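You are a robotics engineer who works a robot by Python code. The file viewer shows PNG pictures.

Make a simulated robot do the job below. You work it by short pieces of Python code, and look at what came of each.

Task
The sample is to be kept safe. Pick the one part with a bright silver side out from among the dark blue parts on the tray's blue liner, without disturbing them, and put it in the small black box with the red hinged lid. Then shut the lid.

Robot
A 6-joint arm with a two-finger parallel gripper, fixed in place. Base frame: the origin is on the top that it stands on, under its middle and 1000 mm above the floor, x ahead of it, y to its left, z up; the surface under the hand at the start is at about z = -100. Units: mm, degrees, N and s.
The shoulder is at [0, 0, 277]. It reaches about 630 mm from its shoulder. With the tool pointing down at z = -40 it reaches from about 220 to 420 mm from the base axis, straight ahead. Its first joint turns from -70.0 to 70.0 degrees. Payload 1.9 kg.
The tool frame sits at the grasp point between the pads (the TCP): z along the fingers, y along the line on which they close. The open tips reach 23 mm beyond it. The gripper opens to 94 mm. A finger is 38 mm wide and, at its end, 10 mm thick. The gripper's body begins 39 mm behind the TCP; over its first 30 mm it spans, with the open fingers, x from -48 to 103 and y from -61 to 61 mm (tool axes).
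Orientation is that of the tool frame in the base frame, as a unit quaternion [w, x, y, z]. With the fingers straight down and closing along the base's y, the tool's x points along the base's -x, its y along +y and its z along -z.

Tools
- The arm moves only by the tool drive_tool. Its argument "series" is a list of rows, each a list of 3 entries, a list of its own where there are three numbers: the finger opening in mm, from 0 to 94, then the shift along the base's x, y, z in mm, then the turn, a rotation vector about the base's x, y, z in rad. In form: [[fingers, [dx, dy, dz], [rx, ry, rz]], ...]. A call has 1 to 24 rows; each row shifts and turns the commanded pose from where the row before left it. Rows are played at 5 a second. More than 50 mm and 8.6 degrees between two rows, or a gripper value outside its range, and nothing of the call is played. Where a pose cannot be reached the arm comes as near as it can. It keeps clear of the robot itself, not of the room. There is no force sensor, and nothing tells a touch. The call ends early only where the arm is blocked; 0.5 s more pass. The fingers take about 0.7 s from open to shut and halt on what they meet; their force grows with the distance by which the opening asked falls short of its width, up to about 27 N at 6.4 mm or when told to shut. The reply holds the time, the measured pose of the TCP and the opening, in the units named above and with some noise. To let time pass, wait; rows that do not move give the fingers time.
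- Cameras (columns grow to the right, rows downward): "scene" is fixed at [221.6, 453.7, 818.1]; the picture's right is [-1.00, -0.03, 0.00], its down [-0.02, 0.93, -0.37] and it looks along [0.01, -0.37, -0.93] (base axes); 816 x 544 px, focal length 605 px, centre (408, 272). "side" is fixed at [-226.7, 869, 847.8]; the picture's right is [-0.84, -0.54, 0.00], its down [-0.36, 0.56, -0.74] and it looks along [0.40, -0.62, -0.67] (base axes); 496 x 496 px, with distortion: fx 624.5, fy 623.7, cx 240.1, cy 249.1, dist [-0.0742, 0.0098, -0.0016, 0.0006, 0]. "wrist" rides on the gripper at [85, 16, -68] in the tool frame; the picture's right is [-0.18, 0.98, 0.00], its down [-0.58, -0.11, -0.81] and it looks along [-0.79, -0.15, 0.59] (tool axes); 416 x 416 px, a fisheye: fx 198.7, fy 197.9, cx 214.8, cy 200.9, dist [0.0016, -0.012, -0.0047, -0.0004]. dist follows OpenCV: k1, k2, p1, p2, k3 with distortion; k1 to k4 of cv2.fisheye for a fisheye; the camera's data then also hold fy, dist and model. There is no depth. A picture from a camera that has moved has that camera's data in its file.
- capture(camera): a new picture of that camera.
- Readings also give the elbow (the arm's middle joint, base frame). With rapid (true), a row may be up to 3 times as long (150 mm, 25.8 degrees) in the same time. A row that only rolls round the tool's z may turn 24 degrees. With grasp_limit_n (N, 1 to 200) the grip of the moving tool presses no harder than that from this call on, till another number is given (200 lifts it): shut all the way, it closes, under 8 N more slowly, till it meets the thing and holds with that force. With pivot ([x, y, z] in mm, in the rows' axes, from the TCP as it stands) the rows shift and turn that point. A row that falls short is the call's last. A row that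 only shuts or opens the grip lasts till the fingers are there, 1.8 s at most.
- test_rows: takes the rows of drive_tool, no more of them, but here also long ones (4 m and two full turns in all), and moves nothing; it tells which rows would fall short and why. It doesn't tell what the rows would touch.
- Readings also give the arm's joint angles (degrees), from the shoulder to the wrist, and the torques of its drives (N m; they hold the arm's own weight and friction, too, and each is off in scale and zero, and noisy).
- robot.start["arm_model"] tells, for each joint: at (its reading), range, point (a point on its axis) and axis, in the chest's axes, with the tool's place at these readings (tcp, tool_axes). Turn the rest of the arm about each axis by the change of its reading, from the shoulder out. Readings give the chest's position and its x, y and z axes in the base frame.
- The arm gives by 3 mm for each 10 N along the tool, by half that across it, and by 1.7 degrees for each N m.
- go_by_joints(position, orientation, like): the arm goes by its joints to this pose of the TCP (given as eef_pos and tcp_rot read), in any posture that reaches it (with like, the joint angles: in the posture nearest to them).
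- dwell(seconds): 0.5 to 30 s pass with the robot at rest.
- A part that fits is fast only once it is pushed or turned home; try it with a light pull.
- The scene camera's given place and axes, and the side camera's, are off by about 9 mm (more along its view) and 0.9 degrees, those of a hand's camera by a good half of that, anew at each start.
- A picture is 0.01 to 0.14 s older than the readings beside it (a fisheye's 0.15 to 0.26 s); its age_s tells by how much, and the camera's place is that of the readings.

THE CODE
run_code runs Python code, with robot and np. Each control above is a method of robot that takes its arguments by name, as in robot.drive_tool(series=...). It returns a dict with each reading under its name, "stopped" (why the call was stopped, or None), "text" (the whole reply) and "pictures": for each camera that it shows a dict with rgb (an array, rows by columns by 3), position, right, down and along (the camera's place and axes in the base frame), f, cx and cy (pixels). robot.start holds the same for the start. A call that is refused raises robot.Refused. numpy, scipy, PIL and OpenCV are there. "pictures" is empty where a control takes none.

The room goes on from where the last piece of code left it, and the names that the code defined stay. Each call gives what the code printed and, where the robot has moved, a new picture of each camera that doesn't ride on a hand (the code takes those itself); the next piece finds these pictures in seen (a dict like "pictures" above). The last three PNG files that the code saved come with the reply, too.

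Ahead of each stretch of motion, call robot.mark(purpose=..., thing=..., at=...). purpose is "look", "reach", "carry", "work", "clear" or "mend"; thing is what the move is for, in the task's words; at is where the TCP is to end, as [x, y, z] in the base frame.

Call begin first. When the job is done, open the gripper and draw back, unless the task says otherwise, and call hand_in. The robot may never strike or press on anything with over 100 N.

Request:
begin()

```text
The code runs in /workdir/runs/start0.
time_s: 0.0
eef_pos: [297.0, -49.3, 243.8]
tcp_rot: [0.001, -0.001, 1.0, 0.0]
opening: 94.2
joint angles: [9.6, 22.3, 0.0, 102.4, -17.5, 64.7, -27.4]
joint torques: [0.14, -5.25, -0.11, -2.5, -0.04, -0.03, 0.03]
elbow: [119.1, -19.3, 505.9]
chest position: [-0.2, 0.3, 278.0]
chest axes: [[1.0, 0.0004, 0.0], [-0.0004, 1.0, 0.0], [0.0, 0.0, 1.0]]
at 0 s; pictures: scene, side
```

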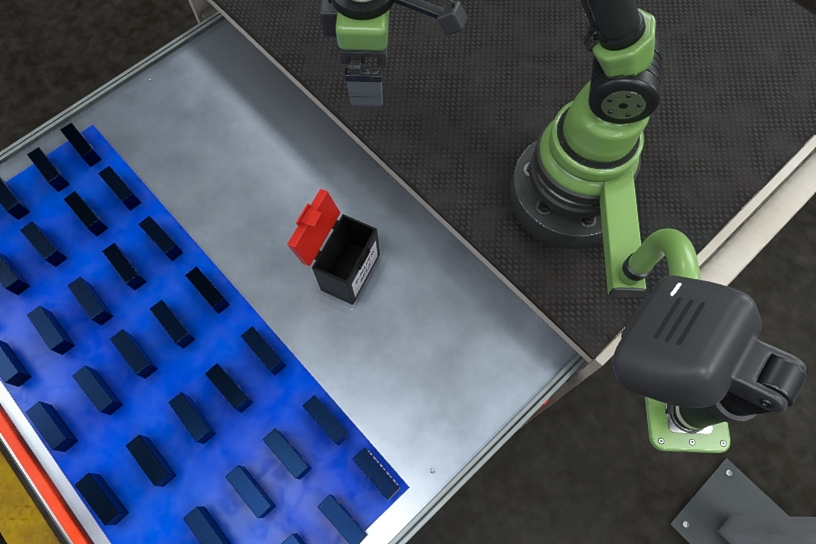

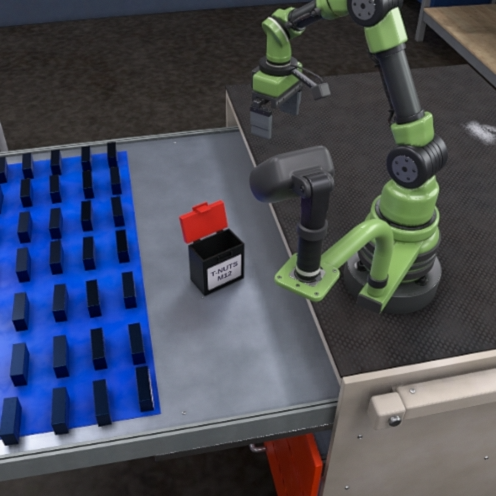

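```python
import numpy as np, cv2
from PIL import Image
s=robot.start
print(s.keys())
for k,v in s.items():
    if k not in('pictures','text'): print(k,v)
for c,p in s['pictures'].items():
    print(c,{k:v for k,v in p.items() if k!='rgb'})
def save(name,img,box=None,scale=1):
    im=Image.fromarray(img)
    if box: im=im.crop(box)
    im=im.resize((int(im.width*scale),int(im.height*scale)),Image.BICUBIC)
    im.save(name)
sc=s['pictures']['scene']; sd=s['pictures']['side']
save('a.png',sc['rgb'],(220,330,460,544),4.5)
save('b.png',sd['rgb'],(60,300,220,450),6)
w=robot.capture(camera='wrist')
print(w.keys())
wp=w['pictures']['wrist']
print({k:v for k,v in wp.items() if k!='rgb'})
save('c.png',wp['rgb'],None,2)
```

```text
dict_keys(['stopped', 'text', 'time_s', 'eef_pos', 'tcp_rot', 'opening', 'joint angles', 'joint torques', 'elbow', 'chest position', 'chest axes', 'pictures', 'arm_model'])
stopped None
time_s 0.0
eef_pos [297.0, -49.3, 243.8]
tcp_rot [0.001, -0.001, 1.0, 0.0]
opening 94.2
joint angles [9.6, 22.3, 0.0, 102.4, -17.5, 64.7, -27.4]
joint torques [0.14, -5.25, -0.11, -2.5, -0.04, -0.03, 0.03]
elbow [119.1, -19.3, 505.9]
chest position [-0.2, 0.3, 278.0]
chest axes [[1.0, 0.0004, 0.0], [-0.0004, 1.0, 0.0], [0.0, 0.0, 1.0]]
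arm_model {'at': [9.63, 22.28, 0.0, 102.4, -17.51, 64.71, -27.36], 'range': [[-68.0, 68.0], [-84.0, 118.0], [0.0, 0.0], [2.0, 147.0], [-164.0, 164.0], [-164.0, 164.0], [-172.0, 172.0]], 'point': [[0.0, 0.0, -107.0], [0.0, 0.0, 0.0], [28.9, -4.9, 71.5], [118.5, -20.1, 229.1], [184.7, -31.3, 212.3], [296.3, -50.3, 134.0], [296.4, -50.2, 74.0]], 'axis': [[0.0, 0.0, -1.0], [0.1673, 0.9859, 0.0], [0.0, 0.0, 0.0], [0.1673, 0.9859, 0.0], [0.8107, -0.1376, -0.569], [0.3975, 0.7701, -0.4989], [0.002, 0.0007, -1.0]], 'slides': [False, False, False, False, False, False, False], 'tcp': [296.6, -50.2, -33.0], 'tool_axes': [[-1.0, -0.0019, -0.002], [-0.0019, 1.0, 0.0007], [0.002, 0.0007, -1.0]]}
scene {'position': array([221.6, 453.7, 818.1]), 'right': array([-0.9997, -0.0263,  0.    ]), 'down': array([-0.0245,  0.9306, -0.3652]), 'along': array([ 0.0096, -0.3651, -0.9309]), 'f': 605.0, 'cx': 408.0, 'cy': 272.0, 'age_s': 0.026}
wrist {'position': array([212.5, -33.7, 311.8]), 'right': array([0.1814, 0.9834, 0.0022]), 'down': array([ 0.5802, -0.1089,  0.8072]), 'along': array([ 0.794 , -0.1452, -0.5904]), 'f': 198.7, 'cx': 214.8, 'cy': 200.9, 'fy': 197.9, 'dist': array([ 0.0016, -0.012 , -0.0047, -0.0004]), 'model': 'fisheye', 'age_s': 0.206}
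side {'position': array([-226.7,  869. ,  847.8]), 'right': array([-0.8394, -0.5436,  0.    ]), 'down': array([-0.3634,  0.5612, -0.7436]), 'along': array([ 0.4042, -0.6242, -0.6686]), 'f': 624.5, 'cx': 240.1, 'cy': 249.1, 'fy': 623.7, 'dist': array([-0.0742,  0.0098, -0.0016,  0.0006,  0.    ]), 'model': 'radial', 'age_s': 0.021}
dict_keys(['stopped', 'text', 'taken', 'pictures'])
{'position': array([212.5, -33.7, 311.8]), 'right': array([0.1814, 0.9834, 0.0022]), 'down': array([ 0.5802, -0.1089,  0.8072]), 'along': array([ 0.794 , -0.1452, -0.5904]), 'f': 198.7, 'cx': 214.8, 'cy': 200.9, 'fy': 197.9, 'dist': array([ 0.0016, -0.012 , -0.0047, -0.0004]), 'model': 'fisheye', 'age_s': 0.206}
at 0 s; pictures: a.png, b.png, c.png
```

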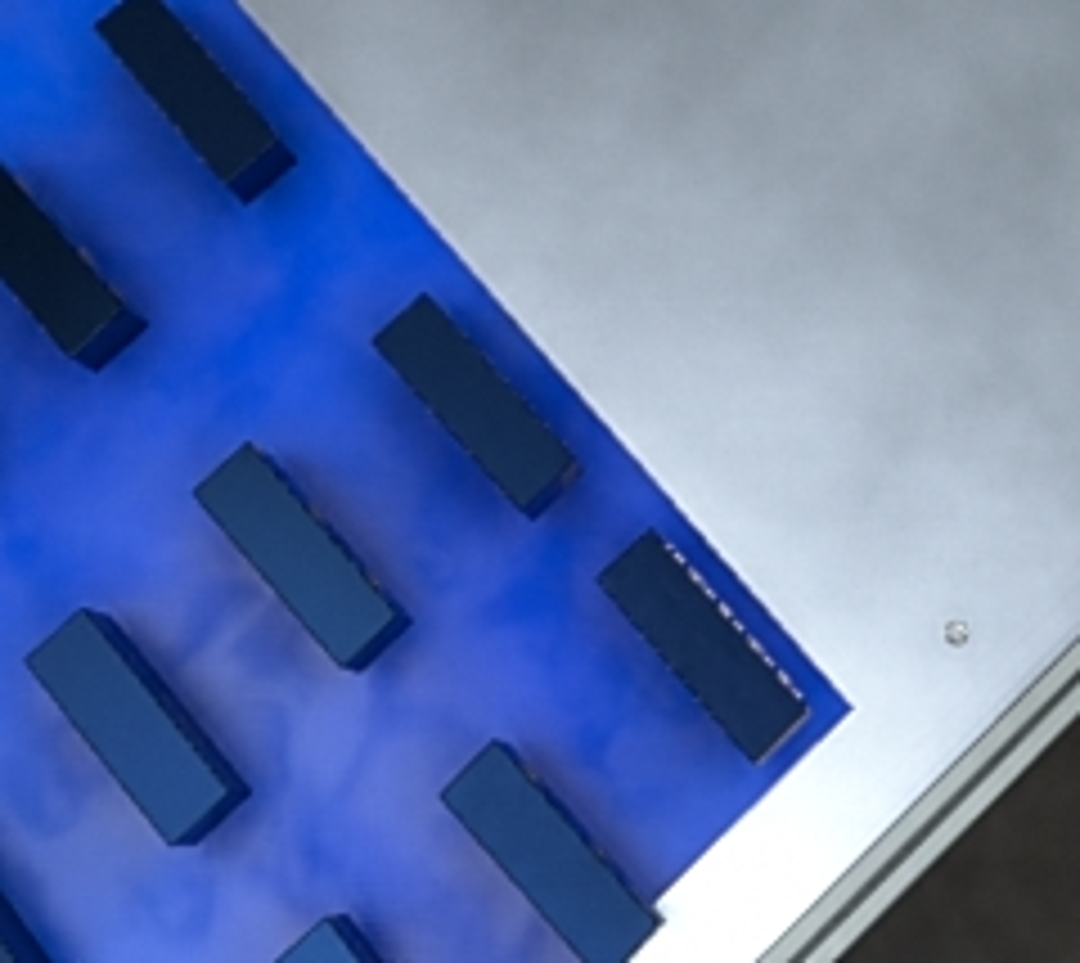

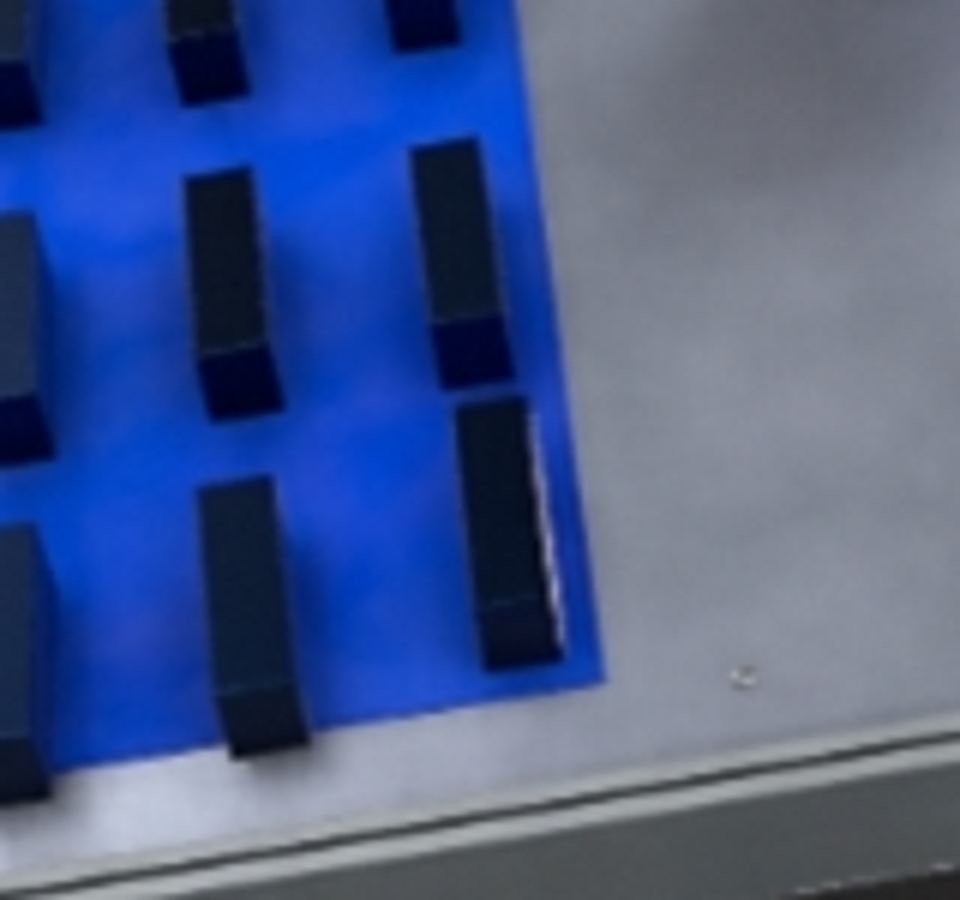

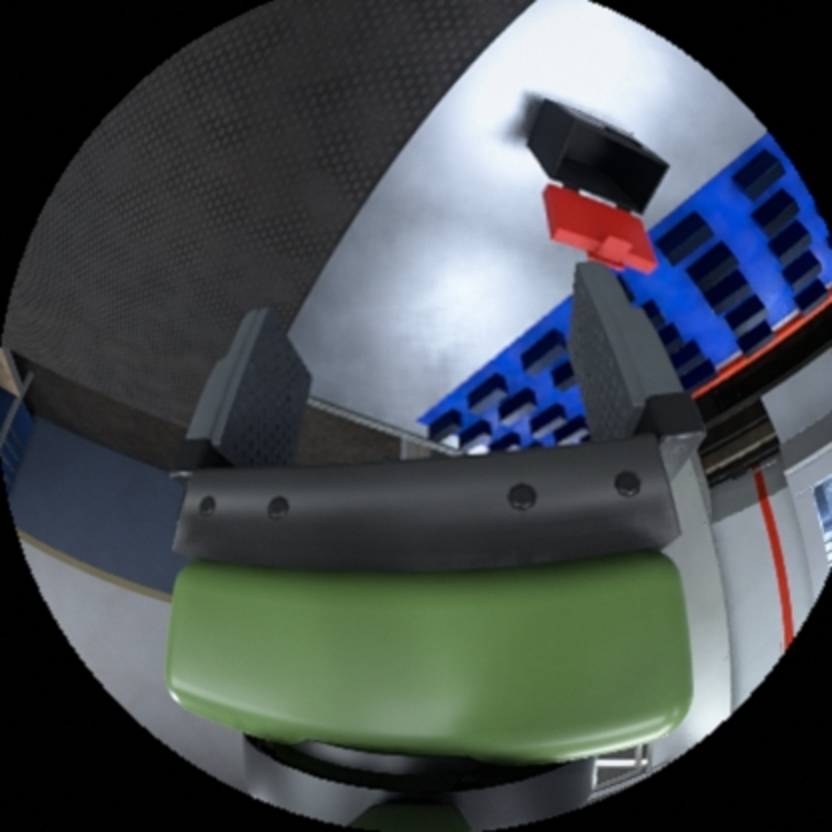

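```python
def ray(p,u,v):
    fy=p.get('fy',p['f'])
    if 'dist' in p and p.get('model')=='fisheye':
        K=np.array([[p['f'],0,p['cx']],[0,fy,p['cy']],[0,0,1]])
        xd=(u-p['cx'])/p['f']; yd=(v-p['cy'])/fy
        td=np.hypot(xd,yd); t=td; k=p['dist']
        for i in range(30):
            t=td/(1+k[0]*t**2+k[1]*t**4+k[2]*t**6+k[3]*t**8)
        if td<1e-9: d=np.array([0,0,1.])
        else: d=np.array([np.sin(t)*xd/td,np.sin(t)*yd/td,np.cos(t)])
    elif 'dist' in p:
        K=np.array([[p['f'],0,p['cx']],[0,fy,p['cy']],[0,0,1]])
        x=cv2.undistortPoints(np.array([[[u,v]]],float),K,np.array(p['dist'],float))[0,0]
        d=np.array([x[0],x[1],1.])
    else:
        d=np.array([(u-p['cx'])/p['f'],(v-p['cy'])/fy,1.])
    d=d[0]*np.array(p['right'])+d[1]*np.array(p['down'])+d[2]*np.array(p['along'])
    return np.array(p['position'],float),d/np.linalg.norm(d)
def proj(p,X):
    X=np.array(X,float)-np.array(p['position'])
    c=np.array([X@np.array(p['right']),X@np.array(p['down']),X@np.array(p['along'])])
    fy=p.get('fy',p['f'])
    if p.get('model')=='fisheye':
        r=np.hypot(c[0],c[1]); t=np.arctan2(r,c[2]); k=p['dist']
        td=t*(1+k[0]*t**2+k[1]*t**4+k[2]*t**6+k[3]*t**8)
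        return np.array([p['cx']+p['f']*td*c[0]/r,p['cy']+fy*td*c[1]/r])
    x,y=c[0]/c[2],c[1]/c[2]
    if 'dist' in p:
        k1,k2,p1,p2,k3=p['dist']; r2=x*x+y*y
        f=1+k1*r2+k2*r2**2+k3*r2**3
        x,y=x*f+2*p1*x*y+p2*(r2+2*x*x),y*f+p1*(r2+2*y*y)+2*p2*x*y
    return np.array([p['cx']+p['f']*x,p['cy']+fy*y])
def onz(p,u,v,z):
    o,d=ray(p,u,v); return o+d*(z-o[2])/d[2]
def tri(*rs):
    A=np.zeros((3,3));b=np.zeros(3)
    for o,d in rs:
        M=np.eye(3)-np.outer(d,d);A+=M;b+=M@o
    X=np.linalg.solve(A,b)
    return X,[round(float(np.linalg.norm(np.cross(X-o,d))),1) for o,d in rs]
def avg(cam,n=8):
    ps=[robot.capture(camera=cam)['pictures'][cam] for i in range(n)]
    p=dict(ps[-1]); p['rgb']=np.mean([q['rgb'].astype(float) for q in ps],0).round().astype(np.uint8)
    return p
def gam(img,g=0.6): return (255*(img/255.)**g).astype(np.uint8)
sc0=avg('scene'); sd0=avg('side'); wr0=avg('wrist')
save('a.png',gam(sc0['rgb']),(275,180,395,315),8)
save('b.png',gam(sd0['rgb']),(165,190,265,305),9)
save('c.png',gam(wr0['rgb']),(245,30,355,150),8)
```

```text
at 0 s; pictures: a.png, b.png, c.png
```

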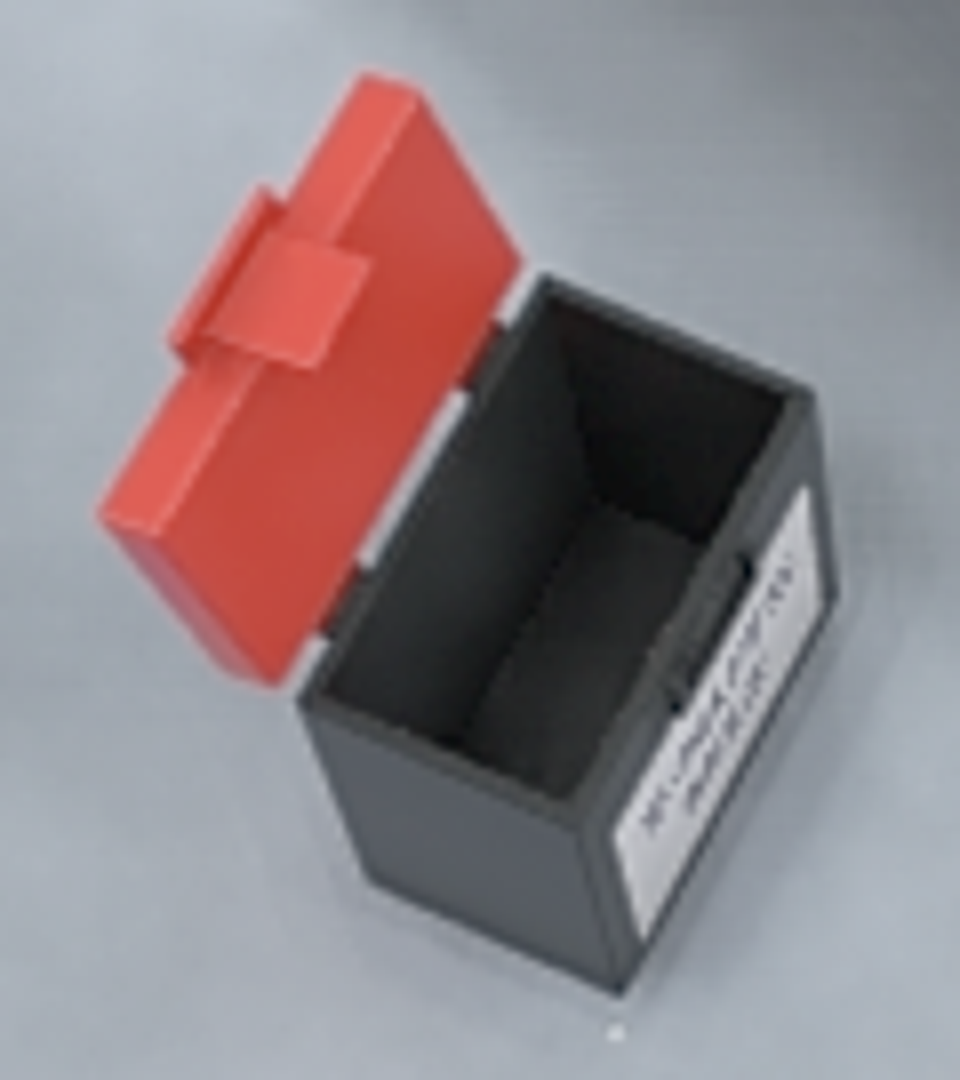

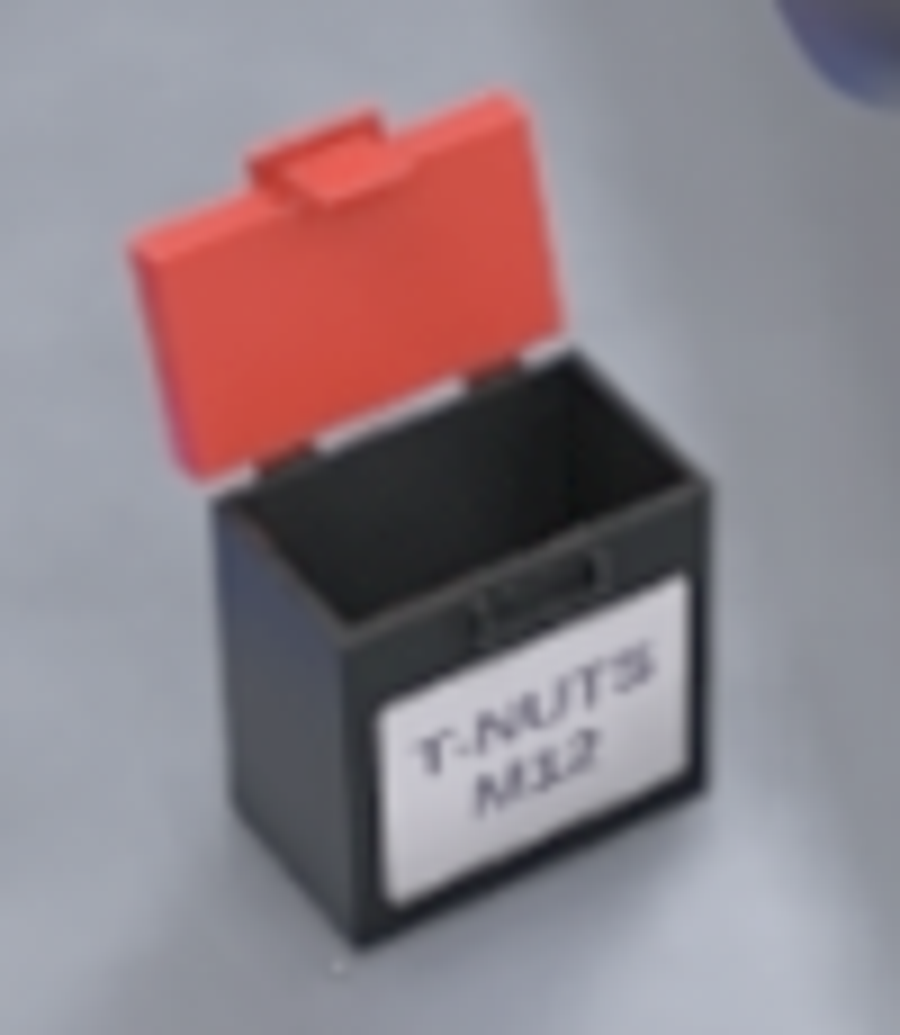

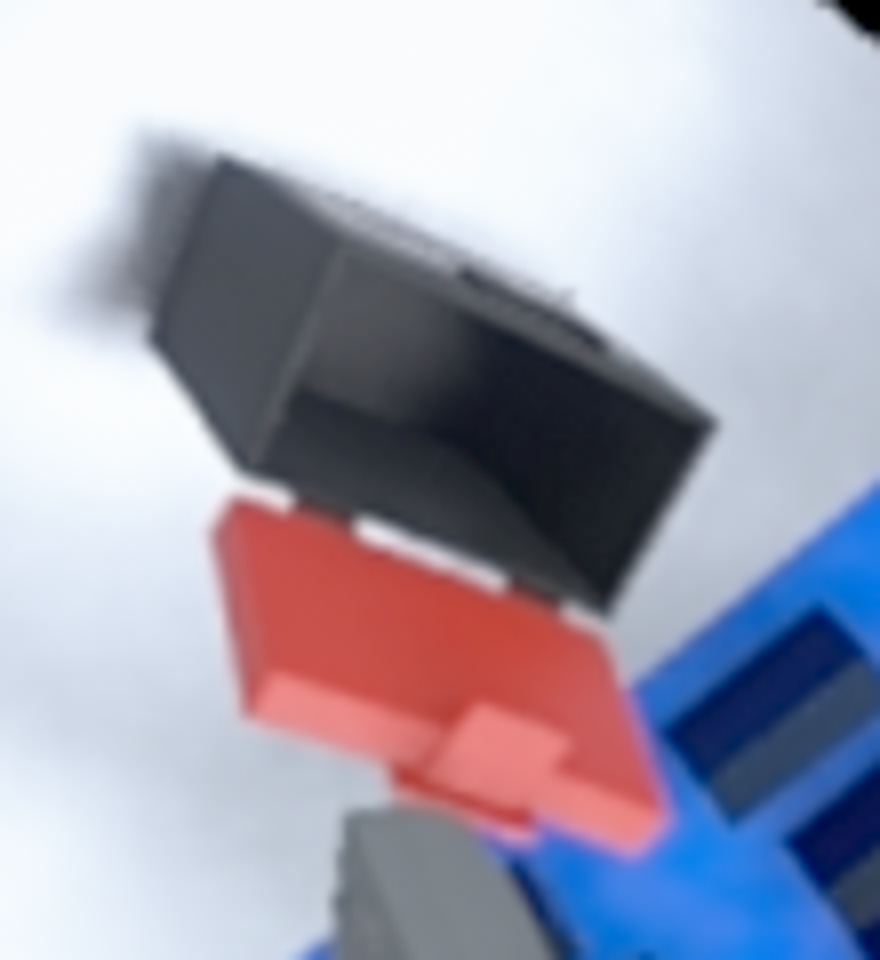

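```python
def Z(x0,y0,s): return lambda X,Y:(x0+X/s-0.5,y0+Y/s-0.5)
zs=Z(275,180,8); zd=Z(165,190,9); zw=Z(245,30,8)
obs={
'rBF':dict(sc=zs(543,272),sd=zd(575,347),w0=zw(245,472)),
'rFF':dict(sc=zs(815,390),sd=zd(713,482),w0=zw(340,235)),
'rFN':dict(sc=zs(578,828),sd=zd(345,640),w0=zw(718,425)),
'rBN':dict(sc=zs(298,703),sd=zd(212,500),w0=zw(608,620)),
'bBN':dict(sc=zs(368,882),sd=zd(230,803)),
'bFN':dict(sc=zs(620,998),sd=zd(358,953)),
'bFF':dict(sc=zs(838,603),sd=zd(710,795),w0=zw(220,153)),
'liF':dict(sc=zs(420,92),sd=zd(527,108),w0=zw(272,675)),
'loF':dict(sc=zs(365,70),sd=zd(508,90),w0=zw(245,715)),
'liN':dict(sc=zs(160,540),sd=zd(150,262),w0=zw(668,815)),
'loN':dict(sc=zs(97,518),sd=zd(128,243),w0=zw(638,858)),
'lbF':dict(sc=zs(527,262),sd=zd(567,328),w0=zw(235,495)),
'lbN':dict(sc=zs(278,688),sd=zd(205,485),w0=zw(603,640)),
}
cams=dict(sc=sc0,sd=sd0,w0=wr0)
np.set_printoptions(precision=1,suppress=True)
for k,o in obs.items():
    print(k,*tri(*[ray(cams[c],*uv) for c,uv in o.items()]), '| sc+sd',*tri(*[ray(cams[c],*o[c]) for c in('sc','sd')]))
save('a.png',gam(sc0['rgb']),(340,435,420,515),12)
save('b.png',gam(sd0['rgb']),(115,355,175,425),14)
im=Image.new('RGB',(1400,900))
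im.paste(Image.fromarray(gam(sc0['rgb'])).crop((320,0,410,120)).resize((675,900),Image.BICUBIC),(0,0))
im.paste(Image.fromarray(gam(sd0['rgb'])).crop((240,55,310,145)).resize((700,900),Image.BICUBIC),(700,0))
im.save('c.png')
```

```text
rBF [335.9  42.5   7.9] [5.6, 1.5, 4.5] | sc+sd [330.2  50.8  17.6] [1.6, 1.6]
rFF [284.6  64.1   5.8] [6.2, 1.4, 5.0] | sc+sd [278.7  73.1  17.1] [1.2, 1.2]
rFN [324.  151.6   5.1] [7.0, 1.8, 5.4] | sc+sd [316.9 160.1  17.7] [1.8, 1.8]
rBN [375.7 129.3   5.1] [6.3, 2.4, 4.5] | sc+sd [368.8 137.7  16.7] [2.2, 2.2]
bBN [369.4 137.9 -78.4] [2.7, 2.7] | sc+sd [369.4 137.9 -78.4] [2.7, 2.7]
bFN [318.5 158.9 -82. ] [2.2, 2.2] | sc+sd [318.5 158.9 -82. ] [2.2, 2.2]
bFF [285.   65.2 -92.7] [6.6, 0.8, 5.9] | sc+sd [278.8  73.7 -80.8] [1.1, 1.1]
liF [353.   34.2  63.9] [6.6, 2.5, 4.7] | sc+sd [345.6  46.5  77.3] [1.2, 1.2]
loF [362.5  29.3  62.3] [5.7, 1.8, 4.3] | sc+sd [355.8  39.9  73.7] [0.7, 0.7]
liN [392.4 121.9  60.8] [6.9, 4.2, 4.0] | sc+sd [384.2 132.9  75.4] [3.0, 3.0]
loN [403.4 117.2  59.2] [6.5, 2.9, 4.5] | sc+sd [395.7 126.8  71.3] [2.4, 2.4]
lbF [339.6  40.4   9.9] [6.6, 1.6, 5.3] | sc+sd [332.5  51.   22.2] [1.3, 1.3]
lbN [379.2 127.4   7.2] [6.3, 2.0, 4.9] | sc+sd [372.4 135.3  17.6] [2.2, 2.2]
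at 0 s; pictures: a.png, b.png, c.png
```

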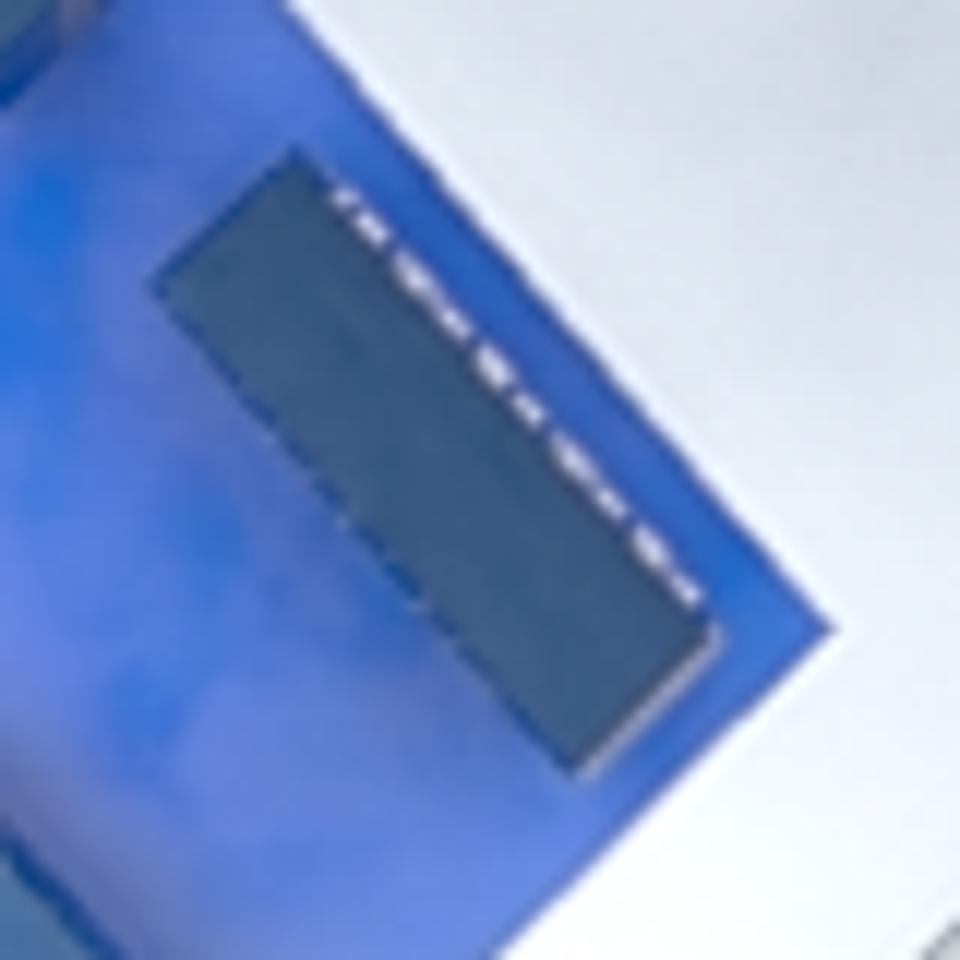

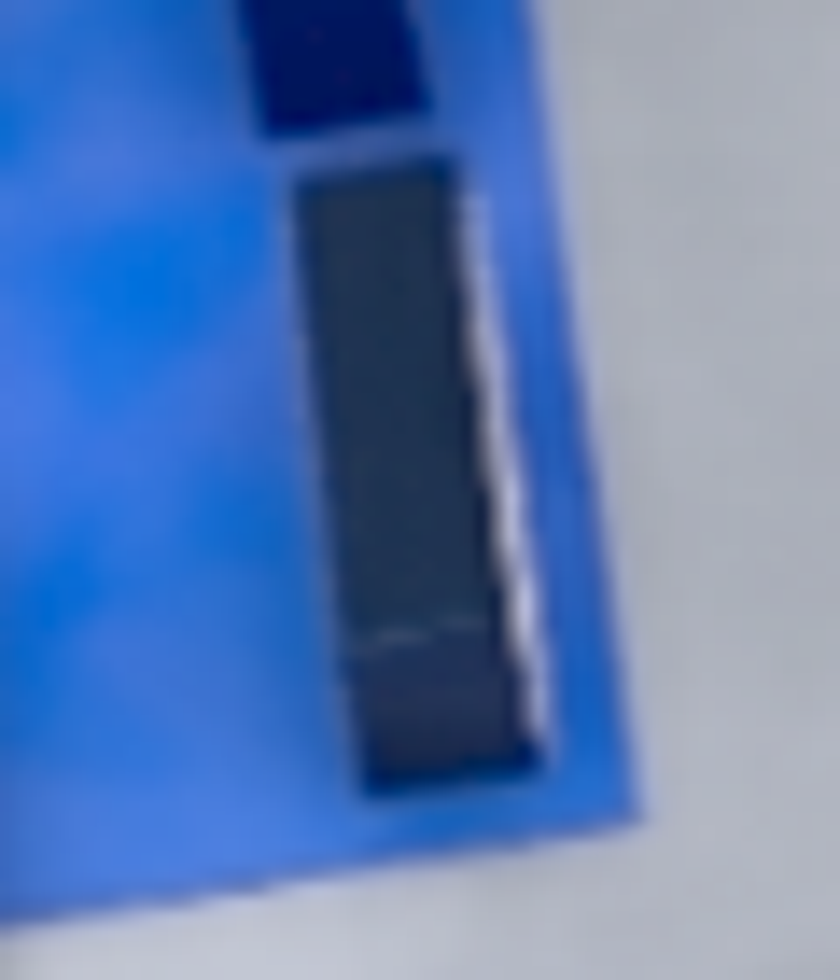

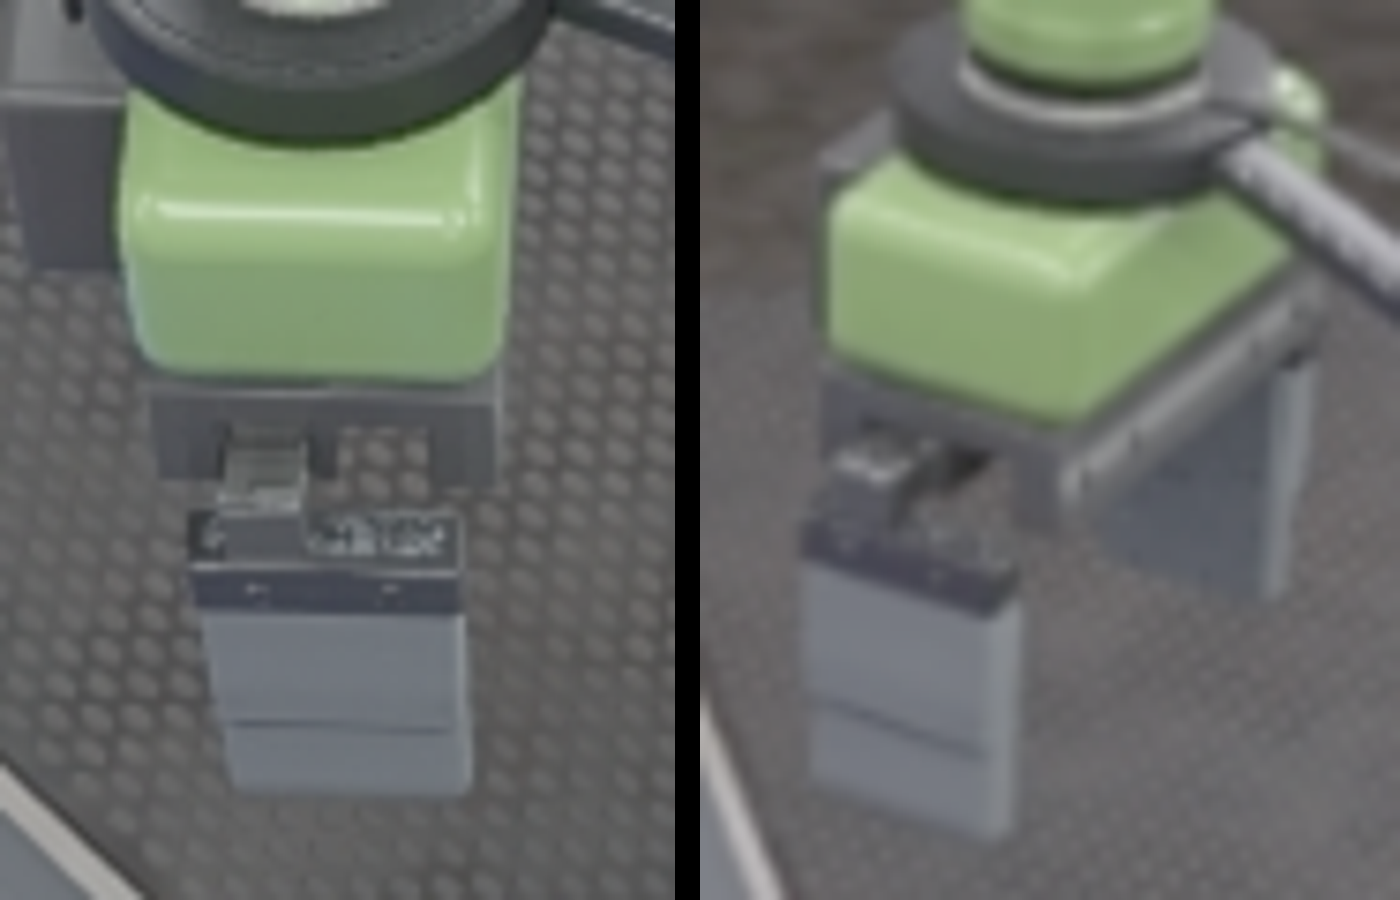

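```python
from scipy.spatial.transform import Rotation as Rot
from scipy.optimize import least_squares
def Rq(q): return Rot.from_quat([q[1],q[2],q[3],q[0]]).as_matrix()
zs=Z(340,435,12); zd=Z(115,355,14)
obs.update({
'pA':dict(sc=zs(297,145),sd=zd(460,155)),
'pB':dict(sc=zs(152,288),sd=zd(293,178)),
'pC':dict(sc=zs(572,778),sd=zd(345,648)),
'pD':dict(sc=zs(712,630),sd=zd(505,620)),
'lin':dict(sc=zs(838,628),sd=zd(645,822)),
})
for k in ['pA','pB','pC','pD','lin']:
    print(k,*tri(*[ray(cams[c],*uv) for c,uv in obs[k].items()]))
zs=Z(320,0,7.5); zd=Z(240,55,10)
print(tri(ray(sc0,*zs(235,795)),ray(sd0,*zd(112,780))),tri(ray(sc0,*zs(470,797)),ray(sd0,*zd(300,840))))
R0=Rq(s['tcp_rot']);P0=np.array(s['eef_pos'])
print(P0+R0@[-19,57,23],P0+R0@[19,57,23])
save('a.png',gam(sc0['rgb']),(0,0,408,300),3)
save('b.png',gam(sd0['rgb']),(0,110,270,300),4.5)
save('c.png',gam(wr0['rgb']),(130,130,416,260),5)
```

```text
pA [287.2 376.5 -56.7] [3.6, 3.6]
pB [302.5 392.4 -55.5] [2.9, 2.9]
pC [251.9 443.8 -56.9] [2.7, 2.7]
pD [237.5 428.6 -57.3] [4.0, 4.0]
lin [222.6 426.2 -92.5] [3.1, 3.1]
(array([298.3,  23.3, 241.1]), [0.5, 0.5]) (array([261.9,  18.8, 237.5]), [1.8, 1.8])
[315.9   7.7 220.8] [277.9   7.7 220.8]
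at 0 s; pictures: a.png, b.png, c.png
```

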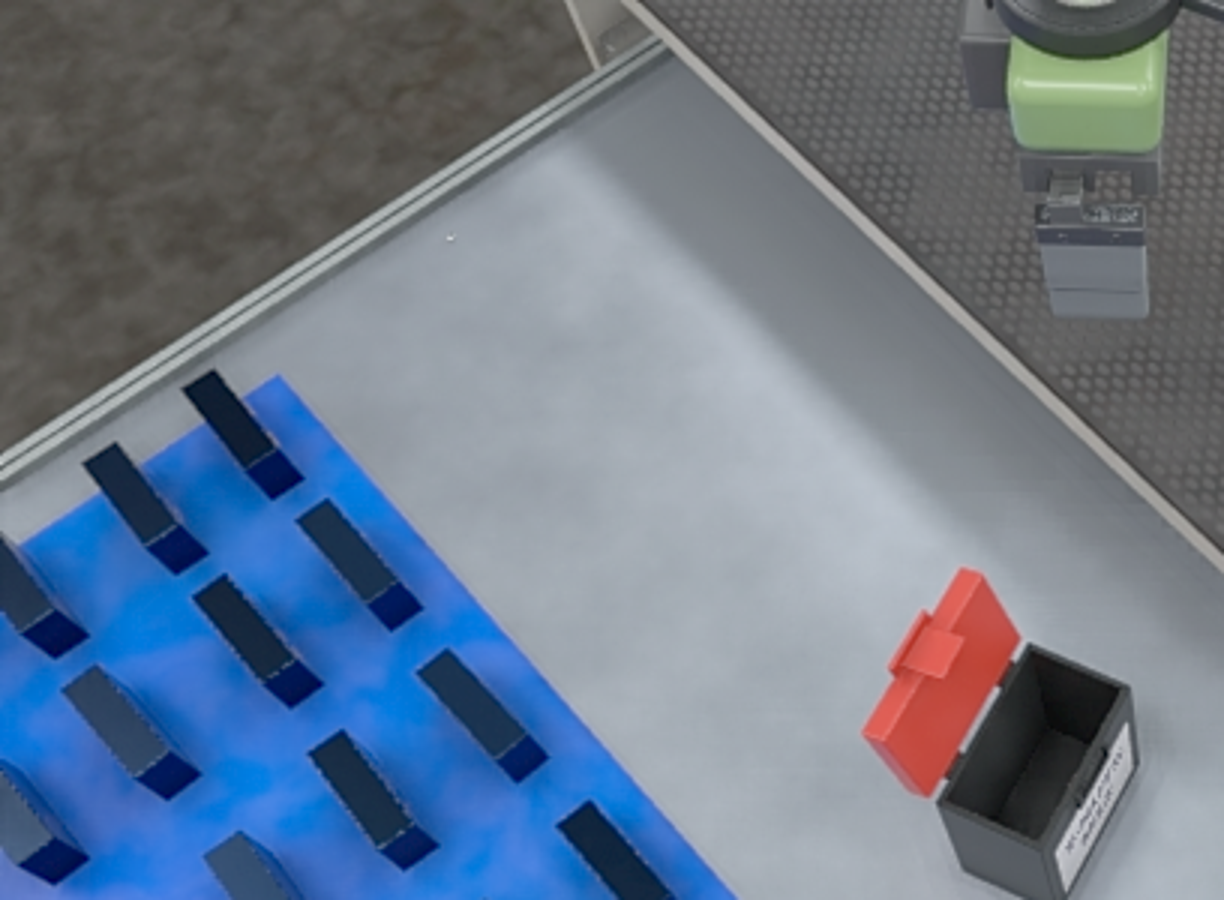

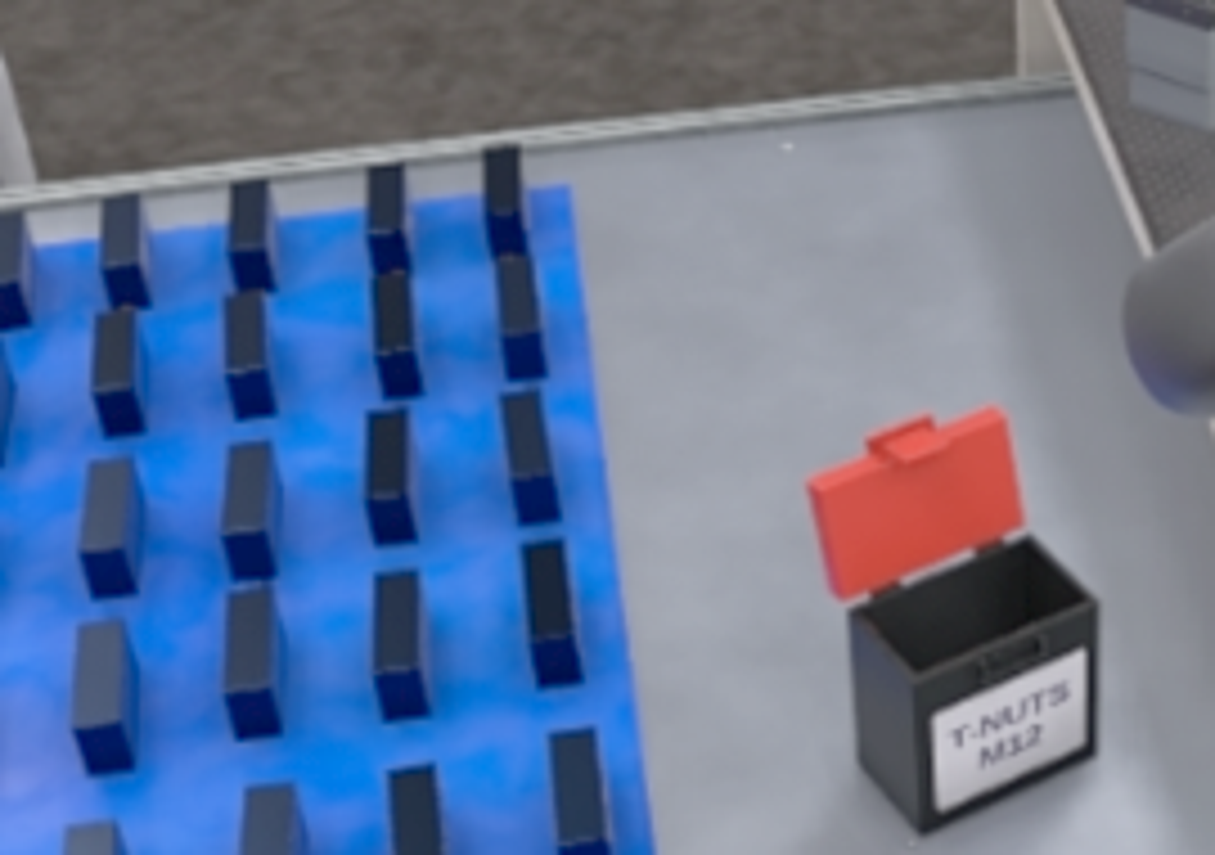

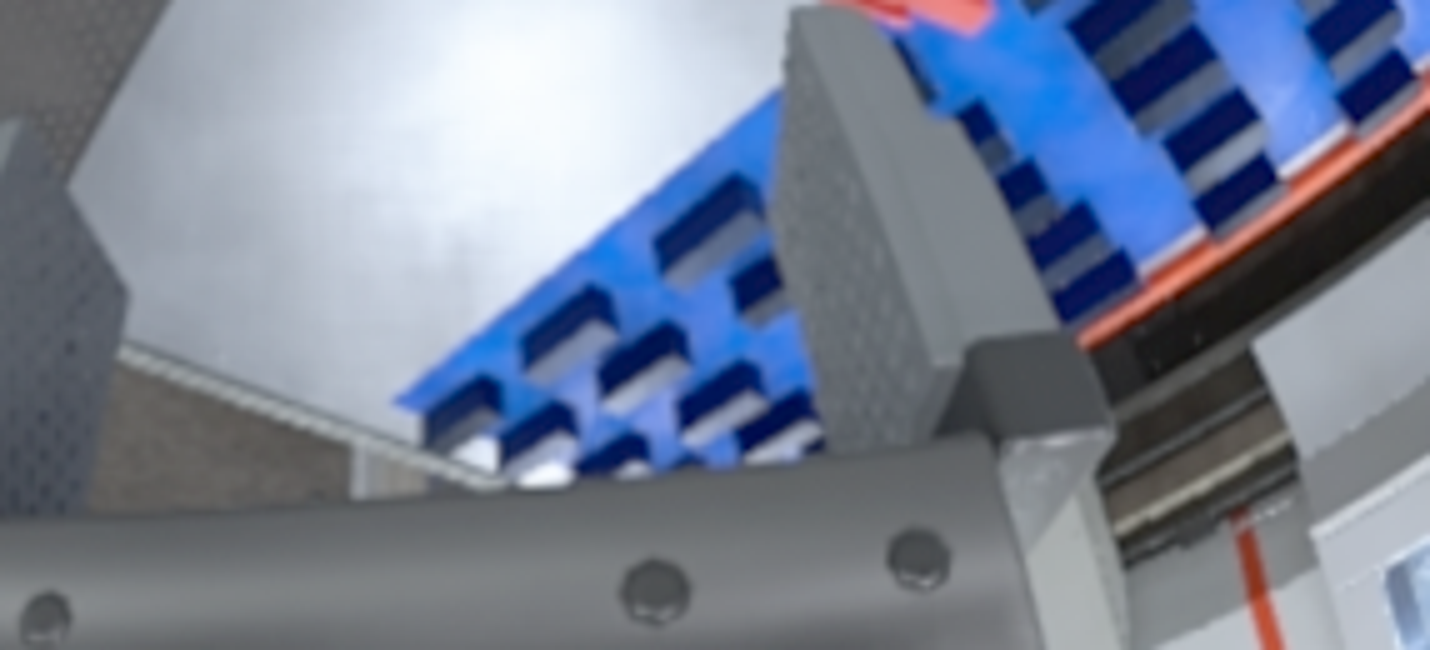

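```python
zs=Z(0,0,3); zd=Z(0,110,4.5); zw=Z(130,130,5)
obs.update({
'lin2':dict(sc=zs(279,375),sd=zd(571,185),w0=zw(392,402)),
'scr1':dict(sc=zs(450,237),sd=zd(787,146)),
'scr2':dict(sc=Z(220,330,4.5)(957,632),sd=Z(60,300,6)(742,677)),
'scr3':dict(sc=Z(275,180,8)(617,1032),sd=Z(165,190,9)(338,966)),
})
def mark_img(p,pts,box,scale,name,g=0.6,lines=None):
    im=Image.fromarray(gam(p['rgb'],g)).crop(box); im=im.resize((int(im.width*scale),int(im.height*scale)),Image.BICUBIC)
    a=np.array(im).copy()
    f=lambda X:tuple(int(round(t)) for t in (proj(p,X)+0.5-np.array(box[:2]))*scale)
    for X in pts: cv2.circle(a,f(X),3,(255,255,0),-1)
    for X,Y in (lines or []):
        X=np.array(X,float);Y=np.array(Y,float)
        for i in range(6): cv2.line(a,f(X+(Y-X)*i/6),f(X+(Y-X)*(i+1)/6),(0,255,0),1)
    if name: Image.fromarray(a).save(name)
    return a
tips=[P0+R0@[x,y,23] for x in(-19,19) for y in(-57,-47,47,57)]
mark_img(wr0,tips,(80,110,370,250),5,'a.png')
mark_img(sc0,tips,(320,0,410,120),7.5,'b.png')
mark_img(sd0,tips,(240,55,330,145),10,'c.png')
```

```text
at 0 s; pictures: a.png, b.png, c.png
```

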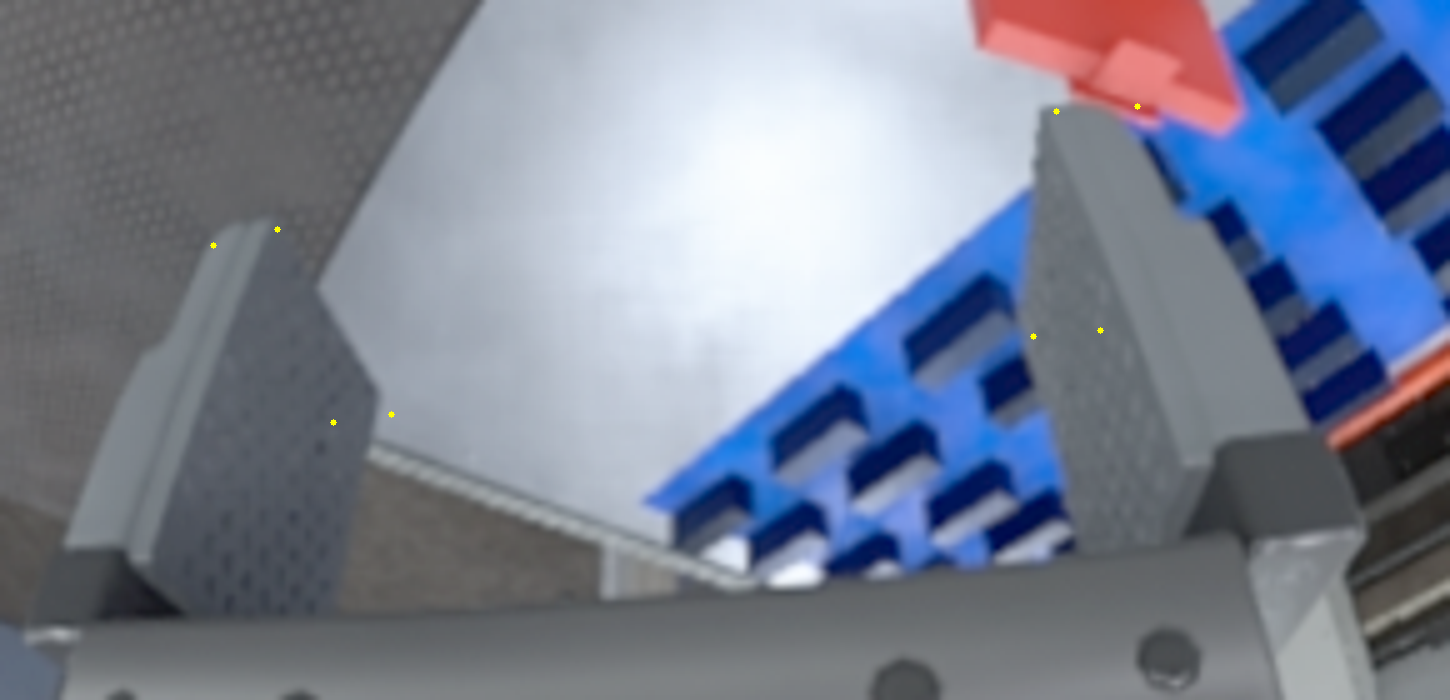

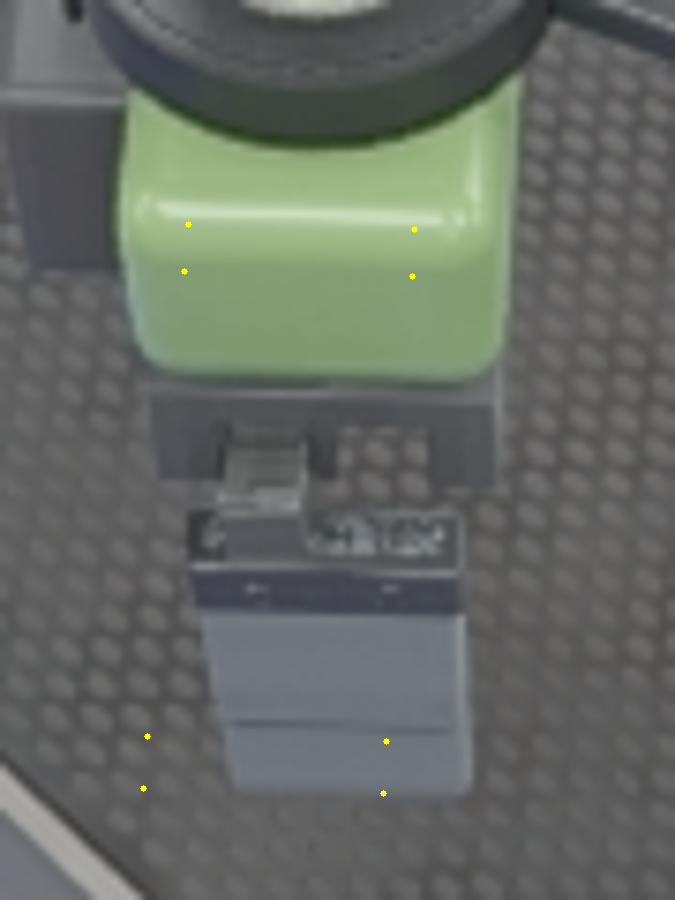

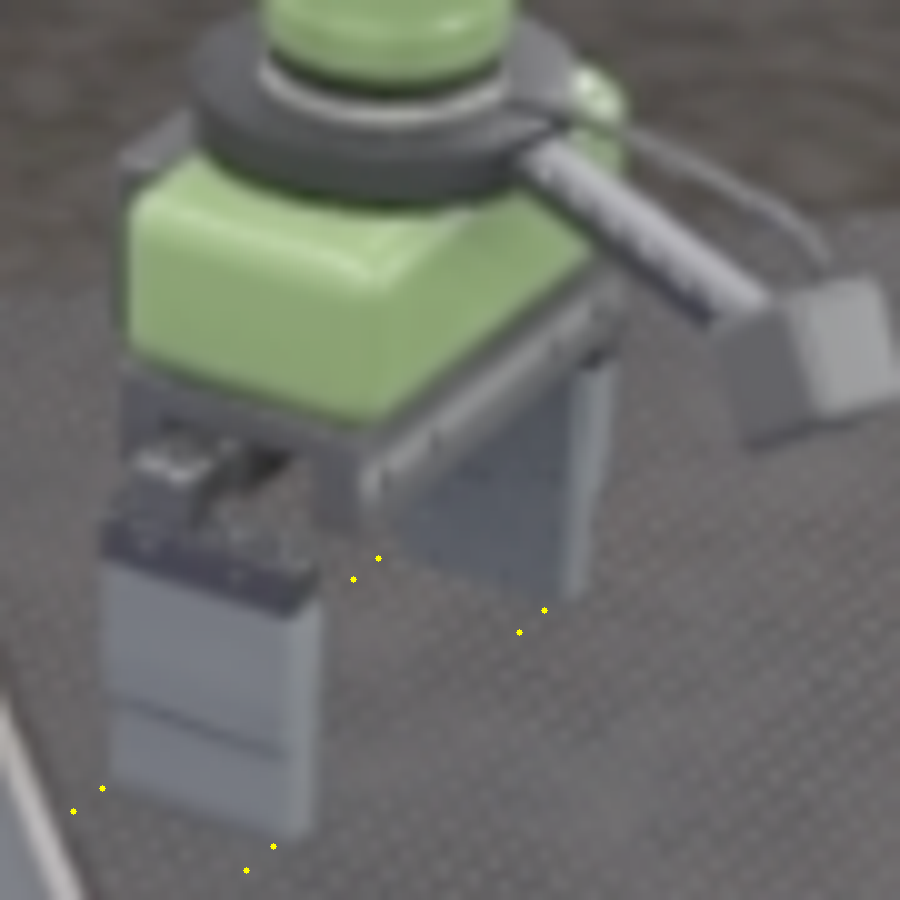

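```python
zw=Z(80,110,5)
known=[('w0',P0+R0@[19,-47,23],zw(270,217),1.5),('w0',P0+R0@[-19,-47,23],zw(381,396),1.5),
('w0',P0+R0@[19,47,23],zw(1043,105),1.5),('w0',P0+R0@[-19,47,23],zw(1018,310),2.5),
('sc',P0+R0@[-19,56,23],Z(320,0,7.5)(234,792),.7),('sc',P0+R0@[19,56,23],Z(320,0,7.5)(470,797),.7),
('sd',P0+R0@[-19,56,23],Z(240,55,10)(112,781),.7),('sd',P0+R0@[19,56,23],Z(240,55,10)(288,842),.7),
('sd',P0+R0@[19,-47,23],Z(240,55,10)(562,604),.7)]
toolR={'w0':R0}
def corr(name,p,x):
    if name.startswith('w'):
        e=x[12:18]; Rt=toolR[name]; t=Rt@e[:3]; r=Rt@e[3:]
    else:
        e=x[0:6] if name.startswith('sc') else x[6:12]; t=e[:3]; r=e[3:]
    M=Rot.from_rotvec(np.radians(r)).as_matrix()
    q=dict(p); q['position']=np.array(p['position'])+t
    for k in('right','down','along'): q[k]=M@np.array(p[k])
    return q
levels=[['lin','lin2','scr1','scr2','scr3','bBN','bFN','bFF'],['rBF','rFF','rFN','rBN'],['pA','pB','pC','pD'],['liF','liN'],['loF','loN'],['lbF','lbN']]
verts=[('rBN','bBN'),('rFN','bFN'),('rFF','bFF')]
def BA():
    names=list(obs)
    X0=np.array([tri(*[ray(cams[c],*uv) for c,uv in obs[k].items()])[0] for k in names])
    def res(x):
        C={c:corr(c,p,x) for c,p in cams.items()}
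        X=dict(zip(names,x[18:].reshape(-1,3)))
        r=[]
        for k in names:
            for c,uv in obs[k].items(): r+=list((proj(C[c],X[k])-uv)/0.5)
        for c,P,uv,sg in known: r+=list((proj(C[c],P)-uv)/sg)
        for L in levels:
            z=np.array([X[k][2] for k in L]); r+=list((z-z.mean())/0.8)
        for a,b in verts: r+=list((X[a]-X[b])[:2]/0.7)
        r+=list(x[0:3]/7)+list(x[3:6]/.6)+list(x[6:9]/7)+list(x[9:12]/.6)+list(x[12:15]/3.5)+list(x[15:18]/.4)
        return np.array(r)
    sol=least_squares(res,np.r_[np.zeros(18),X0.ravel()],loss='soft_l1',f_scale=2)
    cov=np.linalg.inv(sol.jac.T@sol.jac); sdv=np.sqrt(np.diag(cov))
    print('cost',sol.cost,len(sol.fun)); print(np.round(sol.x[:18],2).tolist())
    PT=dict(zip(names,sol.x[18:].reshape(-1,3)))
    for k,e in zip(names,sdv[18:].reshape(-1,3)): print(k,PT[k],e)
    return sol.x[:18],PT
xe,PT=BA()
pc=np.mean([PT[k] for k in('pA','pB','pC','pD')],0)
ax=(PT['pC']+PT['pD']-PT['pA']-PT['pB'])/2; wd=(PT['pB']+PT['pC']-PT['pA']-PT['pD'])/2
print(pc,np.linalg.norm(ax),np.linalg.norm(wd),np.degrees(np.arctan2(ax[1],ax[0])),np.hypot(*pc[:2]),np.degrees(np.arctan2(pc[1],pc[0])))
bc=np.mean([PT[k] for k in('rBF','rFF','rFN','rBN')],0)
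bx=(PT['rFN']+PT['rBN']-PT['rFF']-PT['rBF'])/2; bw=(PT['rBF']+PT['rBN']-PT['rFF']-PT['rFN'])/2
print(bc,np.linalg.norm(bx),np.linalg.norm(bw),np.degrees(np.arctan2(bx[1],bx[0])),np.degrees(np.arctan2(bw[1],bw[0])))
```

```text
cost 17.482708466202677 176
[8.38, 3.38, 9.32, 0.12, -0.08, 0.52, 6.33, -4.76, -3.44, 0.2, 0.2, 0.28, -0.15, 1.59, -1.79, 0.37, -0.12, -0.19]
rBF [345.7  42.7  -1.1] [1.3 1.3 2.1]
rFF [292.7  65.1  -1.3] [1.3 1.3 2.1]
rFN [331.8 154.2  -1.2] [1.5 1.4 2.2]
rBN [384.8 131.7  -1.6] [1.6 1.4 2.2]
bBN [ 385.1  131.7 -100. ] [1.7 1.5 2.8]
bFN [ 332.   154.4 -100.2] [1.6 1.5 2.8]
bFF [ 292.9   65.6 -100.6] [1.4 1.4 2.8]
liF [363.4  34.6  55.4] [1.2 1.1 1.8]
loF [373.4  29.6  53.5] [1.2 1.1 1.8]
liN [401.3 124.5  55.1] [1.4 1.3 1.8]
loN [412.9 119.9  53.3] [1.5 1.3 1.8]
lbF [349.4  40.7   0.8] [1.3 1.3 2.1]
lbN [388.2 129.9   0.6] [1.6 1.4 2.2]
pA [296.4 378.3 -65.7] [2.2 2.3 3. ]
pB [312.1 394.5 -65.5] [2.3 2.4 3. ]
pC [260.1 446.6 -65.4] [2.4 2.6 3. ]
pD [245.3 430.9 -65.5] [2.4 2.5 3. ]
lin [ 230.3  428.7 -100.3] [2.4 2.5 2.9]
lin2 [ 828.1 -172.1 -100.3] [4.6 3.5 2.9]
scr1 [ 744.1 -277.9 -100.2] [4.1 3.8 2.9]
scr2 [ 198.1  404.7 -100.3] [2.3 2.4 2.9]
scr3 [ 332.7  161.5 -100. ] [1.8 1.7 2.9]
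[278.5 412.6 -65.5] 73.40183335285924 22.120899374783516 134.56066827900122 497.79074303872756 55.98099348023165
[338.7  98.5  -1.3] 97.24076251988942 57.58809528781173 66.30438144992398 -22.95235940851598
at 0 s; pictures: none, as the robot has not moved
```

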